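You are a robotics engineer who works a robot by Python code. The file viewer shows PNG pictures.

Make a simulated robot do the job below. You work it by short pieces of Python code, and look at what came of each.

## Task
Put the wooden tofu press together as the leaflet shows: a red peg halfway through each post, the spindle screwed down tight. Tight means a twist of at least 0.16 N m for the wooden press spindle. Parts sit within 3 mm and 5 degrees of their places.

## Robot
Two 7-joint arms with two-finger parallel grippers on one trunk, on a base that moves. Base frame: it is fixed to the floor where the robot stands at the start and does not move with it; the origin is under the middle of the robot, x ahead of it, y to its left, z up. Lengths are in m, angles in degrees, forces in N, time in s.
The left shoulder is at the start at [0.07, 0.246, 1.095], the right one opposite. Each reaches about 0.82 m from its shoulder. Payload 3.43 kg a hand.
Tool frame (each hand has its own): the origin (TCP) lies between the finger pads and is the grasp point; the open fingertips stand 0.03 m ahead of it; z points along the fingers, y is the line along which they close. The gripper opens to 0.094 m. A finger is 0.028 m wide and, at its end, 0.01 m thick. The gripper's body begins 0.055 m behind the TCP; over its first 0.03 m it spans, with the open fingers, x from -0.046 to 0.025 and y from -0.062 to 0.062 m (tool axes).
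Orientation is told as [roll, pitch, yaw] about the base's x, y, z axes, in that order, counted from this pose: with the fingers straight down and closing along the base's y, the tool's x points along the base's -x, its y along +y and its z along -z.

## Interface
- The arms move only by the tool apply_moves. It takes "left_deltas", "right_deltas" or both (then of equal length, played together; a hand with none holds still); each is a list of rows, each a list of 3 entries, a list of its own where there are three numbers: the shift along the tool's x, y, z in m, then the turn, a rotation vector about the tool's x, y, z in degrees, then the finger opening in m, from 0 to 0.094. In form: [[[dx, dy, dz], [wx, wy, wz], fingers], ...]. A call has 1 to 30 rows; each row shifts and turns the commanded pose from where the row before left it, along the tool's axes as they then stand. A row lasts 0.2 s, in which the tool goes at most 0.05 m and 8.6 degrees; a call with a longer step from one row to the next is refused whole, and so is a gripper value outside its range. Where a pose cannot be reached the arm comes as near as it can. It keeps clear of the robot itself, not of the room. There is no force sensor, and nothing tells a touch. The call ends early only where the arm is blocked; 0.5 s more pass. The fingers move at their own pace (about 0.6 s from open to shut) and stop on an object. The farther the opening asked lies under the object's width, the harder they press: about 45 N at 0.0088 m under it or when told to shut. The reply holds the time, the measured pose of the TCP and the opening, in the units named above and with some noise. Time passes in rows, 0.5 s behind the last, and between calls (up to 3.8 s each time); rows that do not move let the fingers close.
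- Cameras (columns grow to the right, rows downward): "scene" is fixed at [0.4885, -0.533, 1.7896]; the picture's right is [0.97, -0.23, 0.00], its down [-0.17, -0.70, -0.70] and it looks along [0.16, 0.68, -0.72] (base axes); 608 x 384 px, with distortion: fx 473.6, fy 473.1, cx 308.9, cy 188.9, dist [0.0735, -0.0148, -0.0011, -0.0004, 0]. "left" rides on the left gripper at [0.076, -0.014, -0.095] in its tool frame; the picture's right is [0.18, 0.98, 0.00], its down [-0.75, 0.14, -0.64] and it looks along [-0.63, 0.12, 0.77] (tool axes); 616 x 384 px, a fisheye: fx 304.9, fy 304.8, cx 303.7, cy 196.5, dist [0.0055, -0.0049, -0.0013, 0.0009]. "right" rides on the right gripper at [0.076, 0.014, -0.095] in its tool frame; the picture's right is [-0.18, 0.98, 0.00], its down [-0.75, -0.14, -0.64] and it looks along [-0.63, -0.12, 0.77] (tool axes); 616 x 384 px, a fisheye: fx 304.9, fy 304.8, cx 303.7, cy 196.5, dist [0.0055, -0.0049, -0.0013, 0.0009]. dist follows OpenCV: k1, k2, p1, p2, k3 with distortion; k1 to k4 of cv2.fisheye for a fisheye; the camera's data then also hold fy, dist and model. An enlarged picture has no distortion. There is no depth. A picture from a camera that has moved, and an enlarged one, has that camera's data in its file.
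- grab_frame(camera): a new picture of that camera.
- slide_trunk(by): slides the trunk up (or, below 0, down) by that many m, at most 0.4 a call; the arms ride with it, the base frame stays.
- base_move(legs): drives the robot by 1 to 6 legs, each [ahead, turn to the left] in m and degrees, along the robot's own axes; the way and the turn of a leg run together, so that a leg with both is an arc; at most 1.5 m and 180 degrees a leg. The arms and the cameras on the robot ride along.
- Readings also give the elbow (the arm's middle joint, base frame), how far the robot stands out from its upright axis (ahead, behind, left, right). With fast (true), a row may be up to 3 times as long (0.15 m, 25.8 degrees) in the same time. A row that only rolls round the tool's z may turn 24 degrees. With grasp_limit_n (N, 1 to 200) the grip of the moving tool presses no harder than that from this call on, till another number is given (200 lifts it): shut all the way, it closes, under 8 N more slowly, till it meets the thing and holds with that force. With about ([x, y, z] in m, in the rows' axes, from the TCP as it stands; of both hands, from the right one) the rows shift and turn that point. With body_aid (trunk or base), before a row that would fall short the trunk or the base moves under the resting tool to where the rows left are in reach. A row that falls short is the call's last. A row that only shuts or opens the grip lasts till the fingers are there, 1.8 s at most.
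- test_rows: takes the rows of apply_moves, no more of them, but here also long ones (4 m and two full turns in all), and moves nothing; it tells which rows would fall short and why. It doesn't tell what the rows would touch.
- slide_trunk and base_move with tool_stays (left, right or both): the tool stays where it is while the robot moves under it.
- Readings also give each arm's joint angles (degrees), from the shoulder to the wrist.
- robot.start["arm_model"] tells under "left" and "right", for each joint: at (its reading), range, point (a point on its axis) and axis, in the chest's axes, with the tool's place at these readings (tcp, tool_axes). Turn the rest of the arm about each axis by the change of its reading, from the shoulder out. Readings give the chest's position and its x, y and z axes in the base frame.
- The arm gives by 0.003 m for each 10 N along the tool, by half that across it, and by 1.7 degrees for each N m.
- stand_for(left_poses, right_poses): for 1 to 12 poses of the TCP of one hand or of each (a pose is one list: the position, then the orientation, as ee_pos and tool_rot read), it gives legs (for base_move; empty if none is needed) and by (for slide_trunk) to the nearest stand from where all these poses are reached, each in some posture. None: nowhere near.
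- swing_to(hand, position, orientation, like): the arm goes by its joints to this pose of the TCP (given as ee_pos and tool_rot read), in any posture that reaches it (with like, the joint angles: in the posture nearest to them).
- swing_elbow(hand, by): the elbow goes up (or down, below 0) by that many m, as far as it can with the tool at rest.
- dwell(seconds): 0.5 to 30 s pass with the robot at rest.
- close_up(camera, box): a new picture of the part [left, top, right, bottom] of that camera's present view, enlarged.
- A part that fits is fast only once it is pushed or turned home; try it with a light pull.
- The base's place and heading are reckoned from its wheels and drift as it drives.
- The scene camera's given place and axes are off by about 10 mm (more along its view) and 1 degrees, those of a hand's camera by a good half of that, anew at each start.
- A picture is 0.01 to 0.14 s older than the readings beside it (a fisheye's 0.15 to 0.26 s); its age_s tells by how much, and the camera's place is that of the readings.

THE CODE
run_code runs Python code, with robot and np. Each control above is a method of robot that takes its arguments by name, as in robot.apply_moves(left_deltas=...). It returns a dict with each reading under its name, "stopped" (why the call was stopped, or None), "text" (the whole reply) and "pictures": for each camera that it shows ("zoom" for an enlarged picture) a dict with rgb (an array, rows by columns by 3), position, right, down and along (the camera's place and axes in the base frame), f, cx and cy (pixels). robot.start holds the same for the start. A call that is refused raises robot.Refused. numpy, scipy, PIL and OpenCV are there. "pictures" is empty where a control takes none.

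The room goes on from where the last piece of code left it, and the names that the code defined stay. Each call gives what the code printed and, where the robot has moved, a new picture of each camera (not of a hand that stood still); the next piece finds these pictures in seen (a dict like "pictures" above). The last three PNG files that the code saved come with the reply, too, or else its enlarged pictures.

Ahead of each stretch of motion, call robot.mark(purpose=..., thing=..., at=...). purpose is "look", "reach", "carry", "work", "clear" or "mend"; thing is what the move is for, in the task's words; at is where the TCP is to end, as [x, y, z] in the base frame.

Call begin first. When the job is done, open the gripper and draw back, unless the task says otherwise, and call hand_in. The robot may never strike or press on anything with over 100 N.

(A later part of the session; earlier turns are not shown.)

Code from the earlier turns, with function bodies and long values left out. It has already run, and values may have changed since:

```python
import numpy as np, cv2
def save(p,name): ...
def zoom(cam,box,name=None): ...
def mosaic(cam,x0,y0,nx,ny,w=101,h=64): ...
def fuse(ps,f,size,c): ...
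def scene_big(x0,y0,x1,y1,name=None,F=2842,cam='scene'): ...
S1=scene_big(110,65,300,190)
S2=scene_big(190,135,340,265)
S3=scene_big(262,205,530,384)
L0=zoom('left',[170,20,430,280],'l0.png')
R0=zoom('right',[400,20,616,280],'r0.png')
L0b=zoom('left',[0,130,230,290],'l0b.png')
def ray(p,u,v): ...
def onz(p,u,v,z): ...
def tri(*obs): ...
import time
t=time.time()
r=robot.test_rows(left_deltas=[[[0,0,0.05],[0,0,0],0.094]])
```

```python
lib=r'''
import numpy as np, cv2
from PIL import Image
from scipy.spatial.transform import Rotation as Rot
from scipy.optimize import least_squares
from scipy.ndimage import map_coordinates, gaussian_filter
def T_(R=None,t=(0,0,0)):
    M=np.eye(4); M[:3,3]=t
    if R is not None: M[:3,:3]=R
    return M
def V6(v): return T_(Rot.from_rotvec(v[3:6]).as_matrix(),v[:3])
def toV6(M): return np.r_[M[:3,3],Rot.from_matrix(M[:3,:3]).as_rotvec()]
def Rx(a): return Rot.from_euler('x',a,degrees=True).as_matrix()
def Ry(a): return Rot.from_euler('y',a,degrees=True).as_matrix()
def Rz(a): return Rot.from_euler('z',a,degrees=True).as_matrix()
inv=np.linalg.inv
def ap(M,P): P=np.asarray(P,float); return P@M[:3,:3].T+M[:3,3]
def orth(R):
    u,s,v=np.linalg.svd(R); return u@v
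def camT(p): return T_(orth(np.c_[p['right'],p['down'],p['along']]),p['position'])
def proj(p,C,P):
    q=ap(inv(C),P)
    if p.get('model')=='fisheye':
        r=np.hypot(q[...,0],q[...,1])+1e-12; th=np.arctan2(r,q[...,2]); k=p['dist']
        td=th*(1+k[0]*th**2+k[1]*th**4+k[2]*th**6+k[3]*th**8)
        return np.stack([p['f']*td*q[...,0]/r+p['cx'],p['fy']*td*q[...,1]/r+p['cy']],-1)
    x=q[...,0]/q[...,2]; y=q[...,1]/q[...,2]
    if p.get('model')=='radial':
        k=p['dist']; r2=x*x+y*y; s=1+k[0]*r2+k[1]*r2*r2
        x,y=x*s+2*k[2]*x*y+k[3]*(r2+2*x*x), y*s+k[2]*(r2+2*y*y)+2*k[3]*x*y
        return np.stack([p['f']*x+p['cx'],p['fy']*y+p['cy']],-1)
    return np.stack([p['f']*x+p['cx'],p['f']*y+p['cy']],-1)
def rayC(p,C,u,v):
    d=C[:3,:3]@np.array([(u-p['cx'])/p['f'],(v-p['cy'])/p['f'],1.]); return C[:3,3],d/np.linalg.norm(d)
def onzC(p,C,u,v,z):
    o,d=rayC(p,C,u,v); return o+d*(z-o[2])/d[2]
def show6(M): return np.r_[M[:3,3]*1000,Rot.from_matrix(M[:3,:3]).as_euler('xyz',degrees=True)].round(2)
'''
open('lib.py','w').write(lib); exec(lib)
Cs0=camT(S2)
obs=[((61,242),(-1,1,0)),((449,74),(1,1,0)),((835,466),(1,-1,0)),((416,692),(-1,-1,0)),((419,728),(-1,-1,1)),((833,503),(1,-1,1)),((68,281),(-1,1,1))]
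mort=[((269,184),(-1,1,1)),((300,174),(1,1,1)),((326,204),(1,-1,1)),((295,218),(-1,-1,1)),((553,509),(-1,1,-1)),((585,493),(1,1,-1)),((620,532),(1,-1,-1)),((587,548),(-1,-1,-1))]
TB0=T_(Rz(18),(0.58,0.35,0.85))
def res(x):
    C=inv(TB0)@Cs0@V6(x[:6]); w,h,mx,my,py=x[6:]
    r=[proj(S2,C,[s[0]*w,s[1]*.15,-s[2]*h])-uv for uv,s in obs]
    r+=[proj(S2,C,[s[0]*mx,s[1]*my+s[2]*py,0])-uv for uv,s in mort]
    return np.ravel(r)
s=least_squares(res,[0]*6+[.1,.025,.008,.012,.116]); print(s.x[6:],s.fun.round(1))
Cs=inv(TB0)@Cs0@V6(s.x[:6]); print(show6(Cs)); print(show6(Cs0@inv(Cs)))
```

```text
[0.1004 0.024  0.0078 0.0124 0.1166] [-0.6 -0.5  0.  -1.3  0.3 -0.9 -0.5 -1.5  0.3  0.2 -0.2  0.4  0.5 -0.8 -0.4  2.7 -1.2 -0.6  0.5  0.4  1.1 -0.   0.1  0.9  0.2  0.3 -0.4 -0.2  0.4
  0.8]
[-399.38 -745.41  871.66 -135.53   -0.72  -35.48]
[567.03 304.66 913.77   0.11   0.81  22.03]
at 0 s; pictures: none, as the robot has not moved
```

```python
pts=[]
for a,b in [((317,377),(388,255)),((510,338),(373,380)),((549,451),(246,374)),((347,496),(245,247)),((160,384),(445,142)),((277,330),(465,245)),((672,209),(452,481)),((796,213),(411,526)),((20,357),(588,8))]:
    pts.append([('s',S1,a),('l',L0,b)])
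for a,b in [((610,452),(349,473)),((330,597),(359,408)),((867,323),(341,518)),((310,457),(397,403)),((484,391),(382,443))]:
    pts.append([('s',S3,a),('r',R0,b)])
pts[9].append(('l',L0b,(189,367))); pts[10].append(('l',L0b,(99,297)))
bobs=[('s',S2,uv,lambda w,h,mx,my,py,s=s:[s[0]*w,s[1]*.15,-s[2]*h]) for uv,s in obs]+[('s',S2,uv,lambda w,h,mx,my,py,s=s:[s[0]*mx,s[1]*my+s[2]*py,0]) for uv,s in mort]
bobs+=[('r',R0,(553,292),lambda w,*a:[-w,-.15,0]),('r',R0,(501,439),lambda w,*a:[w,-.15,0]),('r',R0,(569,364),lambda w,h,mx,my,py:[0,-py,0]),('l',L0b,(229,250),lambda w,*a:[-w,-.15,0]),('l',L0,(137,519),lambda w,h,*a:[w,.15,-h]),('l',L0,(132,521),lambda w,h,*a:[w,.15,0])]
X0=np.array([tri(*[(p,*uv) for c,p,uv in o])[0] for o in pts])
def res(x):
    D={'s':V6(x[:6]),'l':V6(x[6:12]),'r':V6(x[12:18])}
    TB=T_(Rz(x[21]),x[18:21]); sc=x[22]; X=x[28:].reshape(-1,3)
    r=[]
    for c,p,uv,fn in bobs: r+=list(proj(p,camT(p)@D[c],ap(TB,sc*np.array(fn(*x[23:28]))))-uv)
    for o,Xi in zip(pts,X):
        for c,p,uv in o: r+=list((proj(p,camT(p)@D[c],Xi)-uv)/1.5)
    r+=list(x[:6]/[.006,.006,.012,.012,.012,.012])+list(x[6:18]/([.004]*3+[.007]*3+[.004]*3+[.007]*3))
    return np.array(r)
s=least_squares(res,np.r_[[0]*18,.58,.35,.86,21,1.05,.1,.024,.008,.0124,.1166,X0.ravel()],loss='soft_l1')
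x=s.x
for i in range(3): print(show6(V6(x[6*i:6*i+6])))
print(x[18:28]); print(x[28:].reshape(-1,3)); print(s.fun.round(1))
cov=inv(s.jac.T@s.jac); print(np.sqrt(np.diag(cov))[18:23])
```

```text
[ -3.09  -3.55 -11.81   0.57   0.09  -0.42]
[-0.55 -1.53  8.27  0.84 -0.05 -0.12]
[-0.32  1.28 -1.83  0.17  0.05 -0.13]
[ 0.5741  0.3875  0.8501 22.1249  1.1007  0.0997  0.0234  0.0077  0.0123  0.1165]
[[0.3102 0.7634 0.8361]
 [0.4153 0.778  0.8348]
 [0.4289 0.6733 0.8357]
 [0.3232 0.6611 0.834 ]
 [0.2278 0.7788 0.8347]
 [0.29   0.8142 0.8347]
 [0.5155 0.881  0.8351]
 [0.5854 0.8609 0.8351]
 [0.1464 0.8426 0.8184]
 [0.7594 0.0456 0.8568]
 [0.637  0.0093 0.8544]
 [0.8815 0.0825 0.8552]
 [0.6476 0.0836 0.8355]
 [0.726  0.1033 0.8284]]
[ -0.3  -0.2  -0.3  -1.1   0.7  -0.8  -0.7  -1.1   0.4   0.    0.6  -0.    0.9  -1.1  -0.3   3.3  -1.1  -0.1   0.4   0.6   0.9   0.2  -0.1   1.1
   0.1   0.4  -0.6  -0.4  -0.    0.7  12.8   0.3   0.2  -0.   -2.7  -1.6  -0.1   0.4   0.6 -16.9  -0.6   0.1  -0.6   0.6   0.3   2.4   0.2  -0.2
  -0.1  -0.5   0.1  -0.1  -0.1  -0.2  -0.5   0.5   0.2   1.4   0.5  -0.3  -0.1  -0.7   0.4  -0.4  -0.2  -0.8   0.   -0.   -0.   -0.   -0.1   0.2
   0.1   0.3  -0.3   0.2   0.1   0.3   0.1   0.    0.2  -0.   -0.   -0.1  -0.3  -0.1  -0.5   0.7   0.    0.1   0.1   0.1   0.5  -0.2  -0.1  -0.
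  -0.1   0.1  -0.3  -0.2  -1.1   0.9  -0.5  -0.6  -1.    0.8   0.1  -0.6  -0.1  -0.4   2.1   2.1  -0.1  -0.3  -0.1   0.3  -0.5   0.4   0.1  -0.3]
[0.0052 0.0038 0.0058 0.2813 0.0071]
at 0 s; pictures: none, as the robot has not moved
```

```python
La=zoom('left',[285,40,385,140],'la.png')
Lb=zoom('left',[195,55,295,155],'lb.png')
def crop(p,box,k=3,name=None,grid=20):
    x0,y0,x1,y1=box
    im=p['rgb'] if isinstance(p,dict) else p
    M=np.array([[k,0,-x0*k],[0,k,-y0*k]],float)
    o=cv2.warpAffine(im,M,(int((x1-x0)*k),int((y1-y0)*k)),flags=cv2.INTER_CUBIC)
    if grid:
        for x in range(int(np.ceil(x0/grid))*grid,x1,grid):
            cv2.line(o,(int((x-x0)*k),0),(int((x-x0)*k),8),(255,0,0),1); cv2.putText(o,str(x),(int((x-x0)*k)-10,20),0,.35,(255,0,0),1)
        for y in range(int(np.ceil(y0/grid))*grid,y1,grid):
            cv2.line(o,(0,int((y-y0)*k)),(8,int((y-y0)*k)),(255,0,0),1); cv2.putText(o,str(y),(10,int((y-y0)*k)+4),0,.35,(255,0,0),1)
    if name: save(o,name)
    return o
crop(S1,(320,460,680,690),4,'c.png');
```

```text
at 0 s; pictures: la.png, lb.png, c.png
```

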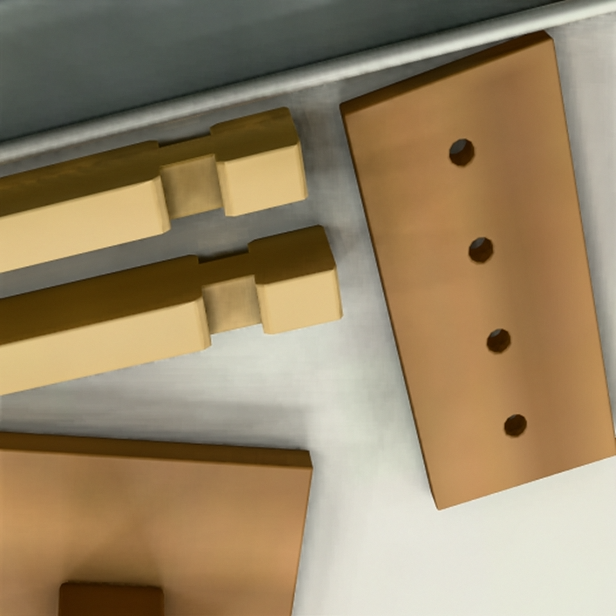

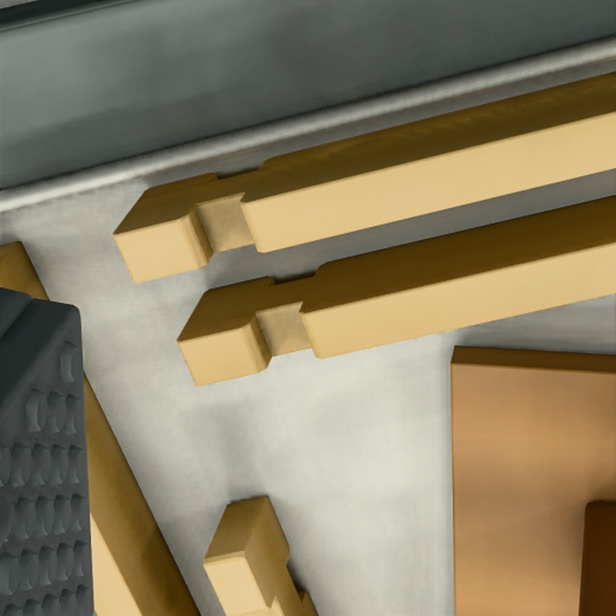

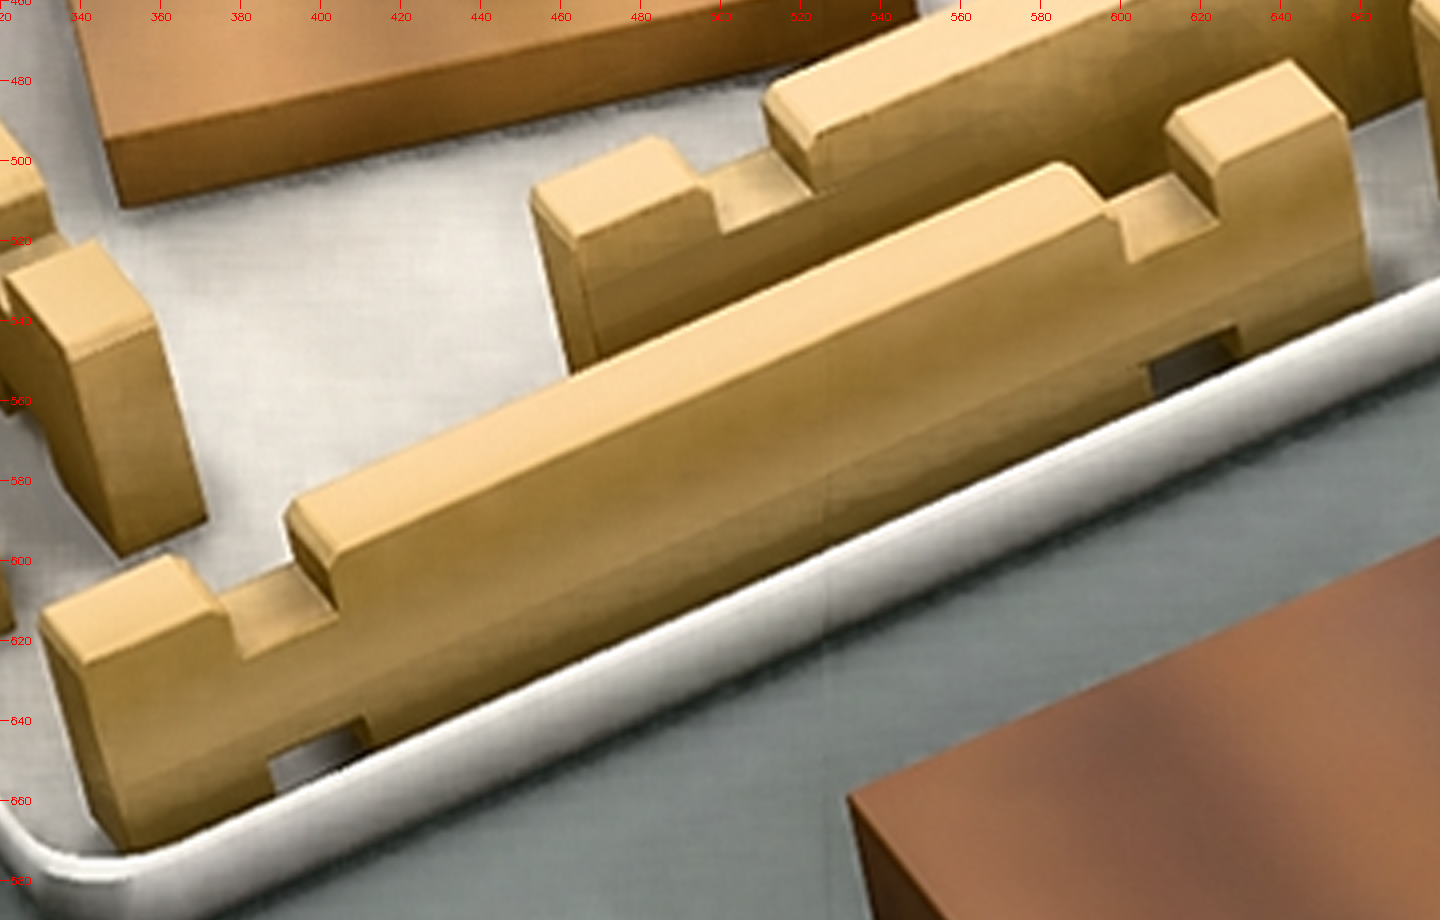

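```python
Cs[:3,3]*=1.1
TB=T_(Rz(22.12),(0.5741,0.3875,0.8501))
def bp(S,uv,z): return onzC(S,Cs,*uv,z)*1000
def vert(S,top,bot,zb):
    P=onzC(S,Cs,*bot,zb)
    zs=np.arange(-0.03,0.2,0.0001)
    e=np.linalg.norm(proj(S,Cs,np.c_[np.full_like(zs,P[0]),np.full_like(zs,P[1]),zs])-top,axis=1)
    return (P*1000).round(1), round((zs[e.argmin()]-zb)*1000,1), e.min().round(1)
zt=-0.0235
print('rail',vert(S2,(341,492),(344,520),0),vert(S2,(669,331),(668,357),0),vert(S2,(206,328),(212,355),0),vert(S2,(526,185),(526,209),0))
print('slat',vert(S1,(340.5,626),(352,673),zt),vert(S1,(338,550),(350,599),zt),vert(S1,(359,541),(371,590),zt))
print('lid',vert(S1,(346.5,494),(350,512),zt))
print('fb',vert(S1,(636,233),(637,248),zt))
print('beam',vert(S3,(292,683),(293,721),zt),vert(S3,(961,336),(950,377),zt))
print('post',vert(S3,(529,857),(528,891),zt),vert(S3,(857,673),(849,710),zt))
print('holder',vert(S3,(1251,648),(1227,699),zt))
```

```text
rail (array([-87.5, -66.7,   0. ]), np.float64(18.8), np.float64(0.4)) (array([ 87. , -66.5,   0. ]), np.float64(17.4), np.float64(0.9)) (array([-86.8,  55.8,  -0. ]), np.float64(18.2), np.float64(1.6)) (array([87.3, 56. ,  0. ]), np.float64(16.0), np.float64(1.1))
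slat (array([-180. ,  230.1,  -23.5]), np.float64(31.6), np.float64(1.3)) (array([-158.6,  280.7,  -23.5]), np.float64(33.0), np.float64(1.1)) (array([-147.1,  280.9,  -23.5]), np.float64(33.1), np.float64(0.7))
lid (array([-131. ,  343.1,  -23.5]), np.float64(12.2), np.float64(1.1))
fb (array([101.6, 465.9, -23.5]), np.float64(10.4), np.float64(1.3))
beam (array([-117.1, -396.5,  -23.5]), np.float64(28.4), np.float64(2.2)) (array([ 199.1, -426.6,  -23.5]), np.float64(28.6), np.float64(1.6))
post (array([ -86.7, -499.9,  -23.5]), np.float64(26.1), np.float64(4.5)) (array([  58.4, -514.2,  -23.5]), np.float64(27.0), np.float64(3.4))
holder (array([ 180. , -594. ,  -23.5]), np.float64(37.5), np.float64(1.3))
at 0 s; pictures: none, as the robot has not moved
```

```python
lib2=r'''
def boxE(lo,hi):
    c=np.array([[x,y,z] for x in (lo[0],hi[0]) for y in (lo[1],hi[1]) for z in (lo[2],hi[2])])
    return [(c[a],c[b]) for a,b in [(0,1),(2,3),(4,5),(6,7),(0,2),(1,3),(4,6),(5,7),(0,4),(1,5),(2,6),(3,7)]]
def extr(prof,t,skipcross=()):
    E=[];n=len(prof)
    for i in range(n):
        a,b=prof[i],prof[(i+1)%n]
        for y in (-t/2,t/2): E.append(((a[0],y,a[1]),(b[0],y,b[1])))
        if i not in skipcross: E.append(((a[0],-t/2,a[1]),(a[0],t/2,a[1])))
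    return E
def topprof(L,H,s,nw,nd,c):
    p=[(L/2,H)]
    for x in (s,-s):
        p+=[(x+nw/2+c,H),(x+nw/2,H-c),(x+nw/2,H-nd),(x-nw/2,H-nd),(x-nw/2,H-c),(x-nw/2-c,H)]
    return p+[(-L/2,H)]
def m_slat(P):   # origin: bottom centre, x along
    L,t,H,s,nw,nd=P['slat']; c=.0017
    tp=topprof(L,H,s,nw,nd,c); bt=[(-x,H-z) for x,z in tp]
    sk=[1,2,5,6,7,8,11,12]; 
    E=extr(tp+bt,t,sk+[14+i for i in sk])
    B=[((-L/2,-t/2,nd),(L/2,t/2,H-nd)),((-s+nw/2,-t/2,0),(s-nw/2,t/2,H)),((s+nw/2,-t/2,0),(L/2,t/2,H)),((-L/2,-t/2,0),(-s-nw/2,t/2,H))]
    return np.array(E),np.array(B)
def rectE(cx,cy,hx,hy,z):
    c=[(cx-hx,cy-hy,z),(cx+hx,cy-hy,z),(cx+hx,cy+hy,z),(cx-hx,cy+hy,z)]
    return [(c[i],c[(i+1)%4]) for i in range(4)]
def m_base(P):
    W,L,th,mx,my,py=P['base']; rw,rh=P['rib']
    SL,t,H,s,nw,nd=P['slat']; H=H/2
    E=boxE((-W/2,-L/2,-th),(W/2,L/2,0)); B=[((-W/2,-L/2,-th),(W/2,L/2,0))]
    for sg in (1,-1):
        E+=rectE(0,sg*py,mx/2,my/2,0)
        e=np.array(extr(topprof(SL,H,s,nw,nd,.0017)+[(-SL/2,0),(SL/2,0)],t,[1,2,5,6,7,8,11,12]))+[0,sg*s,0]; E+=list(e)
        B+=list(np.array([((-SL/2,-t/2,0),(SL/2,t/2,H-nd)),((-s+nw/2,-t/2,0),(s-nw/2,t/2,H)),((s+nw/2,-t/2,0),(SL/2,t/2,H)),((-SL/2,-t/2,0),(-s-nw/2,t/2,H))])+[0,sg*s,0])
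    b=((-rw/2,-s+t/2,0),(rw/2,s-t/2,rh)); E+=boxE(*b); B.append(b)
    return np.array(E),np.array(B)
def m_fb(P):
    L,W,H=P['fb']; b=((-L/2,-W/2,0),(L/2,W/2,H)); return np.array(boxE(*b)),np.array([b])
def m_lid(P):
    W,H,w,h=P['lid']; b=((-W/2,-W/2,0),(W/2,W/2,H)); c=((-w/2,-w/2,H),(w/2,w/2,h))
    return np.array(boxE(*b)+boxE(*c)),np.array([b,c])
def m_beam(P):   # x along, origin bottom centre
    L,W,H,mx,my,px=P['beam']; b=((-L/2,-W/2,0),(L/2,W/2,H))
    return np.array(boxE(*b)+rectE(px,0,mx/2,my/2,H)+rectE(-px,0,mx/2,my/2,H)),np.array([b])
def m_post(P):   # upright: z along, origin at lower shoulder, x = hole direction
    T,W,Lb,tt,tw,l0,l1,hz,hw,hh=P['post']
    b=((-T/2,-W/2,0),(T/2,W/2,Lb)); c=((-tt/2,-tw/2,-l0),(tt/2,tw/2,0)); d=((-tt/2,-tw/2,Lb),(tt/2,tw/2,Lb+l1))
    E=boxE(*b)+boxE(*c)+boxE(*d)
    for x in (-tt/2,tt/2):
        q=[(x,-hw/2,hz-hh/2),(x,hw/2,hz-hh/2),(x,hw/2,hz+hh/2),(x,-hw/2,hz+hh/2)]
        E+=[(q[i],q[(i+1)%4]) for i in range(4)]
    return np.array(E),np.array([b,c,d])
def m_grip(o):
    B=[((-.016,o/2-.001,-.06),(.016,o/2+.012,.031)),((-.016,-o/2-.012,-.06),(.016,-o/2+.001,.031)),
       ((-.018,o/2,-.06),(.018,o/2+.024,.005)),((-.018,-o/2-.024,-.06),(.018,-o/2,.005)),
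       ((-.022,o/2-.012,-.06),(.022,o/2+.028,-.04)),((-.022,-o/2-.028,-.06),(.022,-o/2+.012,-.04)),
       ((-.046,-.064,-.085),(.027,.064,-.053)),((-.046,-.05,-.25),(.03,.05,-.08))]
    return np.array(B)
def occluded(X,o,occ,shr=.0004):
    hid=np.zeros(len(X),bool)
    for M,B in occ:
        Mi=inv(M); x=ap(Mi,X); d=ap(Mi,o)-x; d[np.abs(d)<1e-9]=1e-9
        for lo,hi in B:
            t1=(lo+shr-x)/d; t2=(hi-shr-x)/d
            tn=np.minimum(t1,t2).max(1); tf=np.maximum(t1,t2).min(1)
            hid|=(tf>np.maximum(tn,0))&(tn<1)
    return hid
def prep(p):
    if '_g' not in p:
        im=p['rgb'].astype(np.float32); im=np.sqrt(im/255.)*255
        p['_g']=[gaussian_filter(im[...,c],0.8) for c in range(3)]
    return p['_g']
def samples(p,C,M,E,occ,step=6,maxn=40):
    Ew=ap(M,E); Ci=inv(C); idx=[];ts=[]
    zc=ap(Ci,Ew)[...,2]
    uv=proj(p,C,Ew); ln=np.linalg.norm(uv[:,0]-uv[:,1],axis=1)
    for i in range(len(E)):
        if zc[i].max()<.02 or ln[i]<7: continue
        l=ln[i] if zc[i].min()>.02 else 3000
        n=int(min(max(1,l/step),maxn*max(1,l/600))); m=min(.3,3/l)
        tt=m+(1-2*m)*(np.arange(n)+.5)/n; idx+=[i]*n; ts+=list(tt)
    idx=np.array(idx,int); ts=np.array(ts)
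    if len(idx)==0: return idx,ts,np.zeros((0,2)),np.zeros((0,2))
    X=Ew[idx,0]+(Ew[idx,1]-Ew[idx,0])*ts[:,None]
    u=proj(p,C,X); dd=(Ew[idx,1]-Ew[idx,0]); dd/=np.linalg.norm(dd,axis=1)[:,None]
    tg=proj(p,C,X+dd*1e-4)-u; tg/=np.linalg.norm(tg,axis=1)[:,None]+1e-12
    h,w=p['rgb'].shape[:2]
    ok=(u[:,0]>6)&(u[:,0]<w-7)&(u[:,1]>6)&(u[:,1]<h-7)&(ap(Ci,X)[:,2]>.02)
    ok[ok]=~occluded(X[ok],C[:3,3],occ)
    return idx[ok],ts[ok],u[ok],tg[ok]
def search(p,u,tg,R,thr=3.0):
    g=prep(p); n=np.c_[-tg[:,1],tg[:,0]]; R=max(R,1.5)
    st=.5 if R<12 else 1.; s=np.arange(-R-1,R+1.01,st); a=np.array([-2,-1,0,1,2.])
    Q=u[:,None,None,:]+n[:,None,None,:]*s[None,:,None,None]+tg[:,None,None,:]*a[None,None,:,None]
    I=np.stack([map_coordinates(c,[Q[...,1],Q[...,0]],order=1,mode='nearest').mean(2) for c in g],-1)
    G=np.linalg.norm(np.gradient(I,st,axis=1),axis=2)
    pk=np.zeros_like(G,bool); pk[:,1:-1]=(G[:,1:-1]>=G[:,:-2])&(G[:,1:-1]>G[:,2:])
    sc=np.sqrt(G)*pk*np.exp(-.5*(s/(R*.8))**2)*(G>thr); k=sc.argmax(1); i=np.arange(len(u)); ok=sc[i,k]>0
    k=np.clip(k,1,len(s)-2); y0,y1,y2=G[i,k-1],G[i,k],G[i,k+1]
    off=s[k]+st*np.clip(.5*(y0-y2)/(y0-2*y1+y2-1e-9),-1,1)
    return ok,u+n*off[:,None],n,np.minimum(1,np.sqrt(y1/15))
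# view: dict(p=picture, cam=f(P), parts=[(model,pose f(P))], occ=f(P)->list)
def collect(P,views,Rmm):
    O=[]
    for v in views:
        C=v['cam'](P); ms=[(m(P),f(P)) for m,f in v['parts']]
        occ=[(M,B) for (E,B),M in ms]+(v['occ'](P) if v.get('occ') else [])
        for j,((E,B),M) in enumerate(ms):
            idx,ts,u,tg=samples(v['p'],C,M,E,occ,v.get('step',6))
            if len(idx)==0: continue
            X=ap(M,E[idx,0]+(E[idx,1]-E[idx,0])*ts[:,None])
            dist=np.median(np.linalg.norm(X-C[:3,3],axis=1))
            q=ap(inv(C),X); ppm=v['p']['f']/np.median(q[:,2] if v['p'].get('model')!='fisheye' else dist)/1000
            ok,m,n,w=search(v['p'],u,tg,Rmm*ppm,v.get('thr',3.0 if ppm<4 else 2.0))
            sig=max(.5,.2*ppm)
            if ok.sum(): O.append((v,j,idx[ok],ts[ok],m[ok],n[ok],w[ok]/sig,ppm))
    return O
def edge_res(P,O):
    r=[];mc={};cc={}
    for v,j,idx,ts,m,n,w,ppm in O:
        mf,pf=v['parts'][j]
        if mf not in mc: mc[mf]=mf(P)[0]
        if id(v) not in cc: cc[id(v)]=v['cam'](P)
        E=mc[mf]; X=ap(pf(P),E[idx,0]+(E[idx,1]-E[idx,0])*ts[:,None])
        r.append(((proj(v['p'],cc[id(v)],X)-m)*n).sum(1)*w)
    return np.concatenate(r) if r else np.zeros(0)
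def solve(P,free,resf,prior=None,it=8,k=1.0,ew=.4):
    # free: name -> sigma array (0 fixed); prior mean = prior[name]
    keys=[(n,i) for n,s in free.items() for i in np.nonzero(np.asarray(s))[0]]
    sig=np.array([free[n][i] for n,i in keys],float); mu=np.array([prior[n][i] for n,i in keys])
    def setx(x):
        for (n,i),a in zip(keys,x): P[n][i]=a
    x=np.array([P[n][i] for n,i in keys]); J=None
    for t in range(it):
        setx(x); r=resf(P)
        if t%4==0:
            J=np.zeros((len(r),len(x)))
            for a,(n,i) in enumerate(keys):
                P[n][i]+=1e-6; J[:,a]=(resf(P)-r)/1e-6; P[n][i]-=1e-6
        w=ew**2/(1+(r/k)**2)
        Hh=J.T@(J*w[:,None])+np.diag(1/sig**2)
        x=x-np.linalg.solve(Hh,J.T@(w*r)+(x-mu)/sig**2)
    setx(x); sd=np.sqrt(np.diag(inv(Hh))); out={}
    for (n,i),a in zip(keys,sd): out.setdefault(n,np.zeros(len(P[n])))[i]=a
    return out,resf(P)
def fit(P,views,free,Rs=(3,2,1.2,.8),prior=None,verbose=True):
    pr={n:np.array(P[n],float).copy() for n in free}
    if prior: pr.update(prior)
    for R in Rs:
        O=collect(P,views,R)
        sd,r=solve(P,free,lambda P:edge_res(P,O),pr,k=max(1,R*1.5))
    if verbose: print('n',len(r),'med',np.median(np.abs(r)).round(2),'inl',(np.abs(r)<1.5).mean().round(2))
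    return sd,O
def draw(P,v,name=None,k=1,box=None,extra=()):
    p=v['p']; C=v['cam'](P); ms=[(m(P),f(P)) for m,f in list(v['parts'])+list(extra)]
    occ=[(M,B) for (E,B),M in ms]+(v['occ'](P) if v.get('occ') else [])
    h,w=p['rgb'].shape[:2]; x0,y0,x1,y1=box or (0,0,w,h)
    im=cv2.warpAffine(p['rgb'],np.array([[k,0,-x0*k],[0,k,-y0*k]],float),(int((x1-x0)*k),int((y1-y0)*k)),flags=cv2.INTER_CUBIC)
    for (E,B),M in ms:
        idx,ts,u,tg=samples(p,C,M,E,occ,max(1.5,5/k),200)
        for a in u: cv2.circle(im,tuple(int(round(z)) for z in (a-[x0,y0])*k*16),14,(0,60,255),-1,cv2.LINE_AA,4)
    if name: Image.fromarray(im).save(name)
    return im
'''
open('lib2.py','w').write(lib2); exec(lib2)
P={}
P['base']=np.array([.22,.33,.026,.017,.027,.128]); P['rib']=np.array([.004,.009])
P['slat']=np.array([.174,.012,.034,.061,.014,.0085])
P['cs']=np.zeros(6); Cs_init=Cs.copy()
camS=lambda P: Cs_init@V6(P['cs'])
P['B']=np.zeros(6)
pose=lambda n:(lambda P:V6(P[n]))
vS2=dict(p=S2,cam=camS,parts=[(m_base,pose('B'))])
sd,O=fit(P,[vS2],{'cs':[.03]*6,'base':[.003,0,.003,.003,.003,.003],'rib':[.002,.003],'slat':[.003]*6})
for n in sd: print(n,P[n]*1000,sd[n]*1000)
draw(P,vS2,'d.png',2,(40,50,860,740));
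```

```text
n 749 med 0.21 inl 0.98
cs [ 4.6465  4.1023  6.7452  3.0372 -3.7054  1.4225] [1.9506 1.4976 1.9217 1.0828 1.5623 0.7261]
base [220.1257 330.      25.74    17.4064  27.019  128.0565] [0.3604 0.     0.2051 0.2419 0.3224 0.1734]
rib [3.4945 5.7256] [0.1544 0.2174]
slat [174.3739  12.0015  36.4179  61.1041  13.1375   9.3867] [0.393  0.0977 0.2537 0.0522 0.2996 0.1873]
at 0 s; pictures: d.png
```

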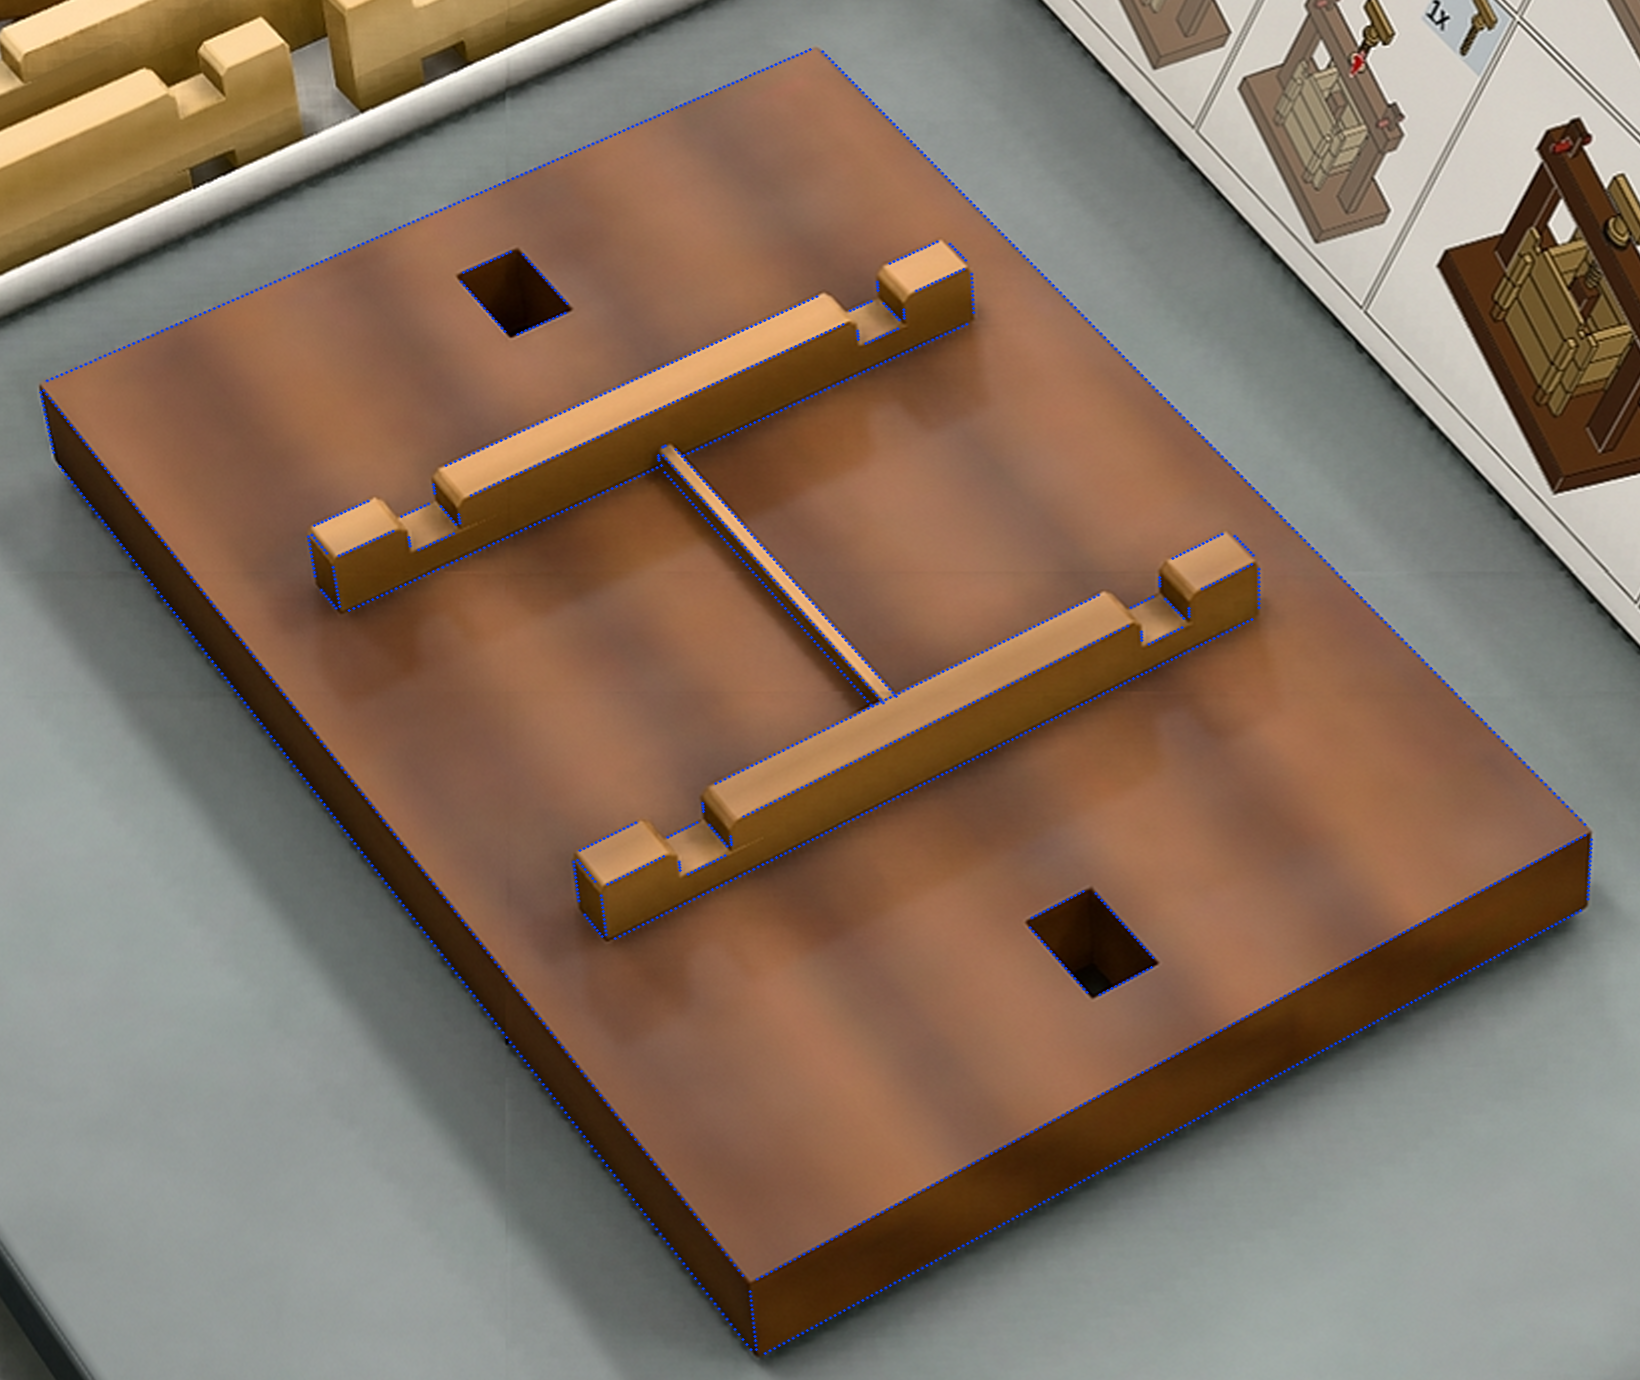

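```python
P['slat']=np.array([.174,.012,.036,.061,.0134,.009])
Cs=camS(P)
def b3(S,uv,z): return onzC(S,camS(P),*uv,z)
zt=-0.0245
ends=[((158,394),(299,570)),((207,369),(348,545)),((335,619),(650,482)),((458,513),(756,387)),((679,466),(959,343)),((796,351),(1054,235)),((594,374),(884,276)),((569,344),(837,230)),((552,162),(808,67)),((826,87),(988,222))]
for i,(a,b) in enumerate(ends):
    A=b3(S1,a,zt+.036);B=b3(S1,b,zt+.036);d=B-A
    P[f's{i}']=np.r_[(A+B)[:2]/2,zt,0,0,np.arctan2(d[1],d[0])]; print(i,P[f's{i}'],np.linalg.norm(d))
def rect3(S,a,b,c,z):
    A,B,C=[b3(S,u,z) for u in (a,b,c)]; d=B-A
    print('dims',np.linalg.norm(d),np.linalg.norm(C-B))
    return np.r_[(A+C)[:2]/2,zt,0,0,np.arctan2(d[1],d[0])]
P['f0']=rect3(S1,(109,377),(282,298),(329,338),zt+.012)
P['f1']=rect3(S1,(831,191),(652,184),(636,233),zt+.012)
P['f1'][5]+=np.pi
P['L']=rect3(S1,(317,377),(510,338),(549,451),zt+.012)
P['Bm']=rect3(S3,(230,584),(889,255),(961,336),zt+.028)
for uv in [(288,597),(350,566),(371,598),(309,631),(828,322),(882,296),(907,323),(853,351),(610,452)]: print(b3(S3,uv,zt+.028)*1000)
print('postA')
for uv in [(481,775),(803,601),(857,673),(529,857)]: print(b3(S3,uv,zt+.026)*1000)
for uv in [(343,874),(476,799),(856,592),(896,641),(387,851),(417,835),(399,865),(423,851),(437,873),(411,888)]: print(b3(S3,uv,zt+.021)*1000)
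print('postB')
for uv in [(1040,252),(1098,222)]: print(b3(S3,uv,zt+.026)*1000)
for uv in [(949,161),(994,140),(1333,562)]: print(b3(S3,uv,zt+.021)*1000)
print(b3(S1,(377,296),zt+.085),b3(S1,(430,286),zt+.085),b3(S1,(407,433),zt+.012),b3(S1,(461,422),zt+.012))
crop(S3,(320,570,920,960),2.5,'c.png');
```

```text
0 [-0.182   0.3614 -0.0245  0.      0.     -1.5399] 0.172047439234191
1 [-0.1538  0.366  -0.0245  0.      0.     -1.5508] 0.17399768031292462
2 [-0.0929  0.2345 -0.0245  0.      0.      0.0254] 0.172884818707603
3 [-0.0105  0.272  -0.0245  0.      0.      0.0211] 0.17285556927983733
4 [ 0.098   0.2422 -0.0245  0.      0.      0.0313] 0.17267826167984024
5 [ 0.1949  0.2935 -0.0245  0.      0.      0.0565] 0.17261237452234965
6 [ 0.0967  0.326  -0.0245  0.      0.     -0.0741] 0.17203900153900029
7 [ 0.0975  0.3676 -0.0245  0.      0.      0.0504] 0.17162495729309551
8 [ 0.1682  0.5257 -0.0245  0.      0.      0.0211] 0.17270872059290718
9 [ 0.2548  0.4162 -0.0245  0.      0.     -1.5417] 0.17228164780001792
dims 0.10591918950650986 0.04963878562541789
dims 0.10601486018561736 0.049348794678190165
dims 0.10496728676900334 0.10378435064318224
dims 0.31623665335963075 0.047389589102644715
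[ -96.6433 -364.3999    3.5   ]
[ -69.5396 -367.0845    3.5   ]
[ -71.2345 -382.7691    3.5   ]
[ -98.5756 -380.6514    3.5   ]
[ 158.7213 -387.669     3.5   ]
[ 186.1483 -390.7774    3.5   ]
[ 184.9657 -406.6697    3.5   ]
[ 157.0811 -404.1848    3.5   ]
[  44.8018 -384.638     3.5   ]
postA
[ -81.1611 -462.6938    1.5   ]
[  62.7194 -476.9643    1.5   ]
[  58.4457 -510.9298    1.5   ]
[ -86.638  -497.0331    1.5   ]
[-142.5612 -462.4281   -3.5   ]
[ -86.556 -467.111   -3.5  ]
[  84.5903 -483.9245   -3.5   ]
[  82.385  -507.9581   -3.5   ]
[-124.691  -464.5017   -3.5   ]
[-112.3068 -465.8343   -3.5   ]
[-124.3621 -471.1428   -3.5   ]
[-114.2241 -471.8684   -3.5   ]
[-115.1719 -481.254    -3.5   ]
[-126.0483 -480.386    -3.5   ]
postB
[ 258.0079 -411.3583    1.5   ]
[ 289.9313 -414.2255    1.5   ]
[ 265.51   -351.3727   -3.5   ]
[ 290.1668 -354.1485   -3.5   ]
[ 244.6043 -580.2705   -3.5   ]
[-0.0746  0.3947  0.0605] [-0.0484  0.3871  0.0605] [-0.0824  0.373  -0.0125] [-0.0549  0.3651 -0.0125]
at 0 s; pictures: c.png
```

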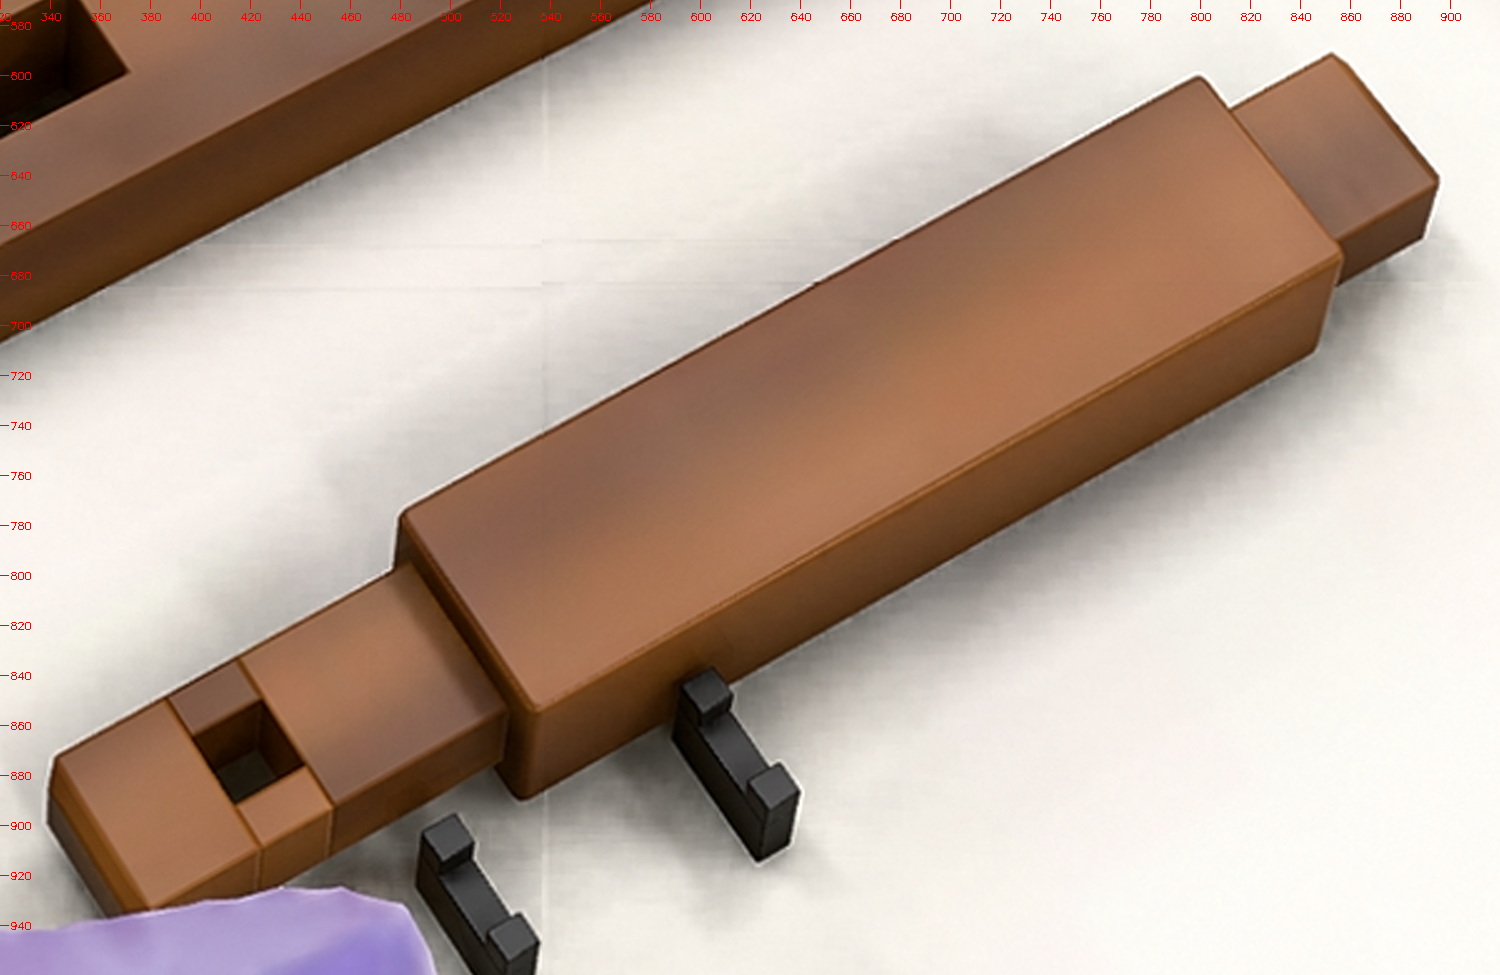

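```python
LIE=T_(np.array([[0,0,1],[0,-1,0],[1,0,0.]]),(0,0,0))
P['fb']=np.array([.106,.0495,.012]); P['lid']=np.array([.105,.012,.028,.078]); P['beam']=np.array([.316,.048,.028,.027,.017,.128])
P['post']=np.array([.026,.036,.145,.015,.025,.024,.06,.181,.010,.011])
P['pA']=np.array([.0606,-.494,zt+.013,0,0,np.pi-.1]); P['pB']=np.array([.2605,-.557,zt+.013,0,0,np.pi/2-.095])
P['zt']=np.array([zt,zt])
def tray(n,k,dz=None):
    def f(P):
        v=P[n].copy(); v[2]=P['zt'][k]+(P['post'][0]/2 if dz else 0)
        return V6(v)@LIE if dz else V6(v)
    return f
leftparts=[(m_slat,tray(f's{i}',0)) for i in range(10)]+[(m_fb,tray('f0',0)),(m_fb,tray('f1',0)),(m_lid,tray('L',0))]
rightparts=[(m_beam,tray('Bm',1)),(m_post,tray('pA',1,1)),(m_post,tray('pB',1,1))]
vS1=dict(p=S1,cam=camS,parts=leftparts+[(m_base,pose('B'))]); vS3=dict(p=S3,cam=camS,parts=rightparts,occ=lambda P:[(np.eye(4),np.array([((.17,-.61,-.024),(.235,-.55,.015)),((.17,-.65,.03),(.23,-.56,.085))]))])
xy=[.005,.005,0,0,0,.05]
free={n:xy for n in [f's{i}' for i in range(10)]+['f0','f1','L','Bm','pA','pB']}
free.update(fb=[.002]*3,lid=[.002,.002,.002,.01],beam=[.002]*6,post=[.002]*10)
sd,O=fit(P,[vS1,vS3],free,Rs=(4,3,2))
free.update(cs=[.03]*6,base=[.003,0,.003,.003,.003,.003],slat=[.002]*6,zt=[.002,.002])
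sd,O=fit(P,[vS1,vS2,vS3],free,Rs=(2,1.2,.8))
for n in sd: print(n,(P[n]*1000).round(1),(sd[n]*1000).round(1))
draw(P,vS1,'d.png',1.6,(80,40,1100,700));draw(P,vS3,'d2.png',1.3,(200,100,1450,1000));
```

```text
n 3152 med 0.45 inl 0.87
n 3882 med 0.34 inl 0.95
s0 [ -181.4   363.9   -24.5     0.      0.  -1541.5] [0.3 0.9 0.  0.  0.  1.1]
s1 [ -152.9   369.1   -24.5     0.      0.  -1547.1] [0.3 0.9 0.  0.  0.  1.2]
s2 [-92.4 236.1 -24.5   0.    0.   33. ] [0.3 0.8 0.  0.  0.  1.8]
s3 [ -9.9 274.  -24.5   0.    0.   28. ] [0.3 0.8 0.  0.  0.  2.2]
s4 [ 98.9 244.3 -24.5   0.    0.   30.3] [0.4 0.8 0.  0.  0.  1.9]
s5 [196.2 296.3 -24.5   0.    0.   60.9] [0.5 0.8 0.  0.  0.  2. ]
s6 [ 97.4 328.6 -24.5   0.    0.  -70.2] [0.4 0.8 0.  0.  0.  2.2]
s7 [ 98.4 370.4 -24.5   0.    0.   59.9] [0.4 0.9 0.  0.  0.  2.1]
s8 [168.7 529.2 -24.5   0.    0.   30.3] [0.5 1.  0.  0.  0.  2.3]
s9 [  256.2   420.2   -24.5     0.      0.  -1533.2] [0.5 0.9 0.  0.  0.  1.8]
f0 [-138.6  495.1  -24.5    0.     0.   139.1] [0.3 1.  0.  0.  0.  4.2]
f1 [ 159.7  455.4  -24.5    0.     0.  5612.9] [0.5 0.9 0.  0.  0.  5.2]
L [ -65.2  382.4  -24.5    0.     0.  -261.2] [0.3 0.9 0.  0.  0.  2.1]
Bm [  43.1 -385.4  -24.5    0.     0.   -92.2] [0.8 0.8 0.  0.  0.  0.6]
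pA [  58.4 -493.4  -11.5    0.     0.  3049.8] [0.9 0.7 0.  0.  0.  0.7]
pB [ 257.1 -554.9  -11.5    0.     0.  1475. ] [1.2 0.7 0.  0.  0.  1.2]
fb [106.5  49.8  11.3] [0.2 0.2 0.2]
lid [105.5  12.5  29.8  82.3] [0.2 0.2 0.2 0.3]
beam [315.3  47.6  29.5  27.4  17.3 128. ] [0.6 0.1 0.2 0.2 0.2 0.3]
post [ 29.8  34.3 142.7  16.2  25.7  24.1  60.6 179.   11.7  12.1] [0.2 0.1 0.4 0.2 0.1 0.3 0.2 0.4 0.3 0.3]
cs [ 7.   6.4  9.7  4.6 -5.6  2. ] [0.9 0.9 1.1 0.7 0.8 0.4]
base [219.6 330.   25.7  17.4  27.1 128.1] [0.2 0.  0.2 0.2 0.3 0.2]
slat [173.6  12.2  35.7  61.1  13.3   9.3] [0.2 0.1 0.1 0.  0.1 0.1]
zt [-25.4 -25.1] [0.7 1.7]
at 0 s; pictures: d.png, d2.png
```

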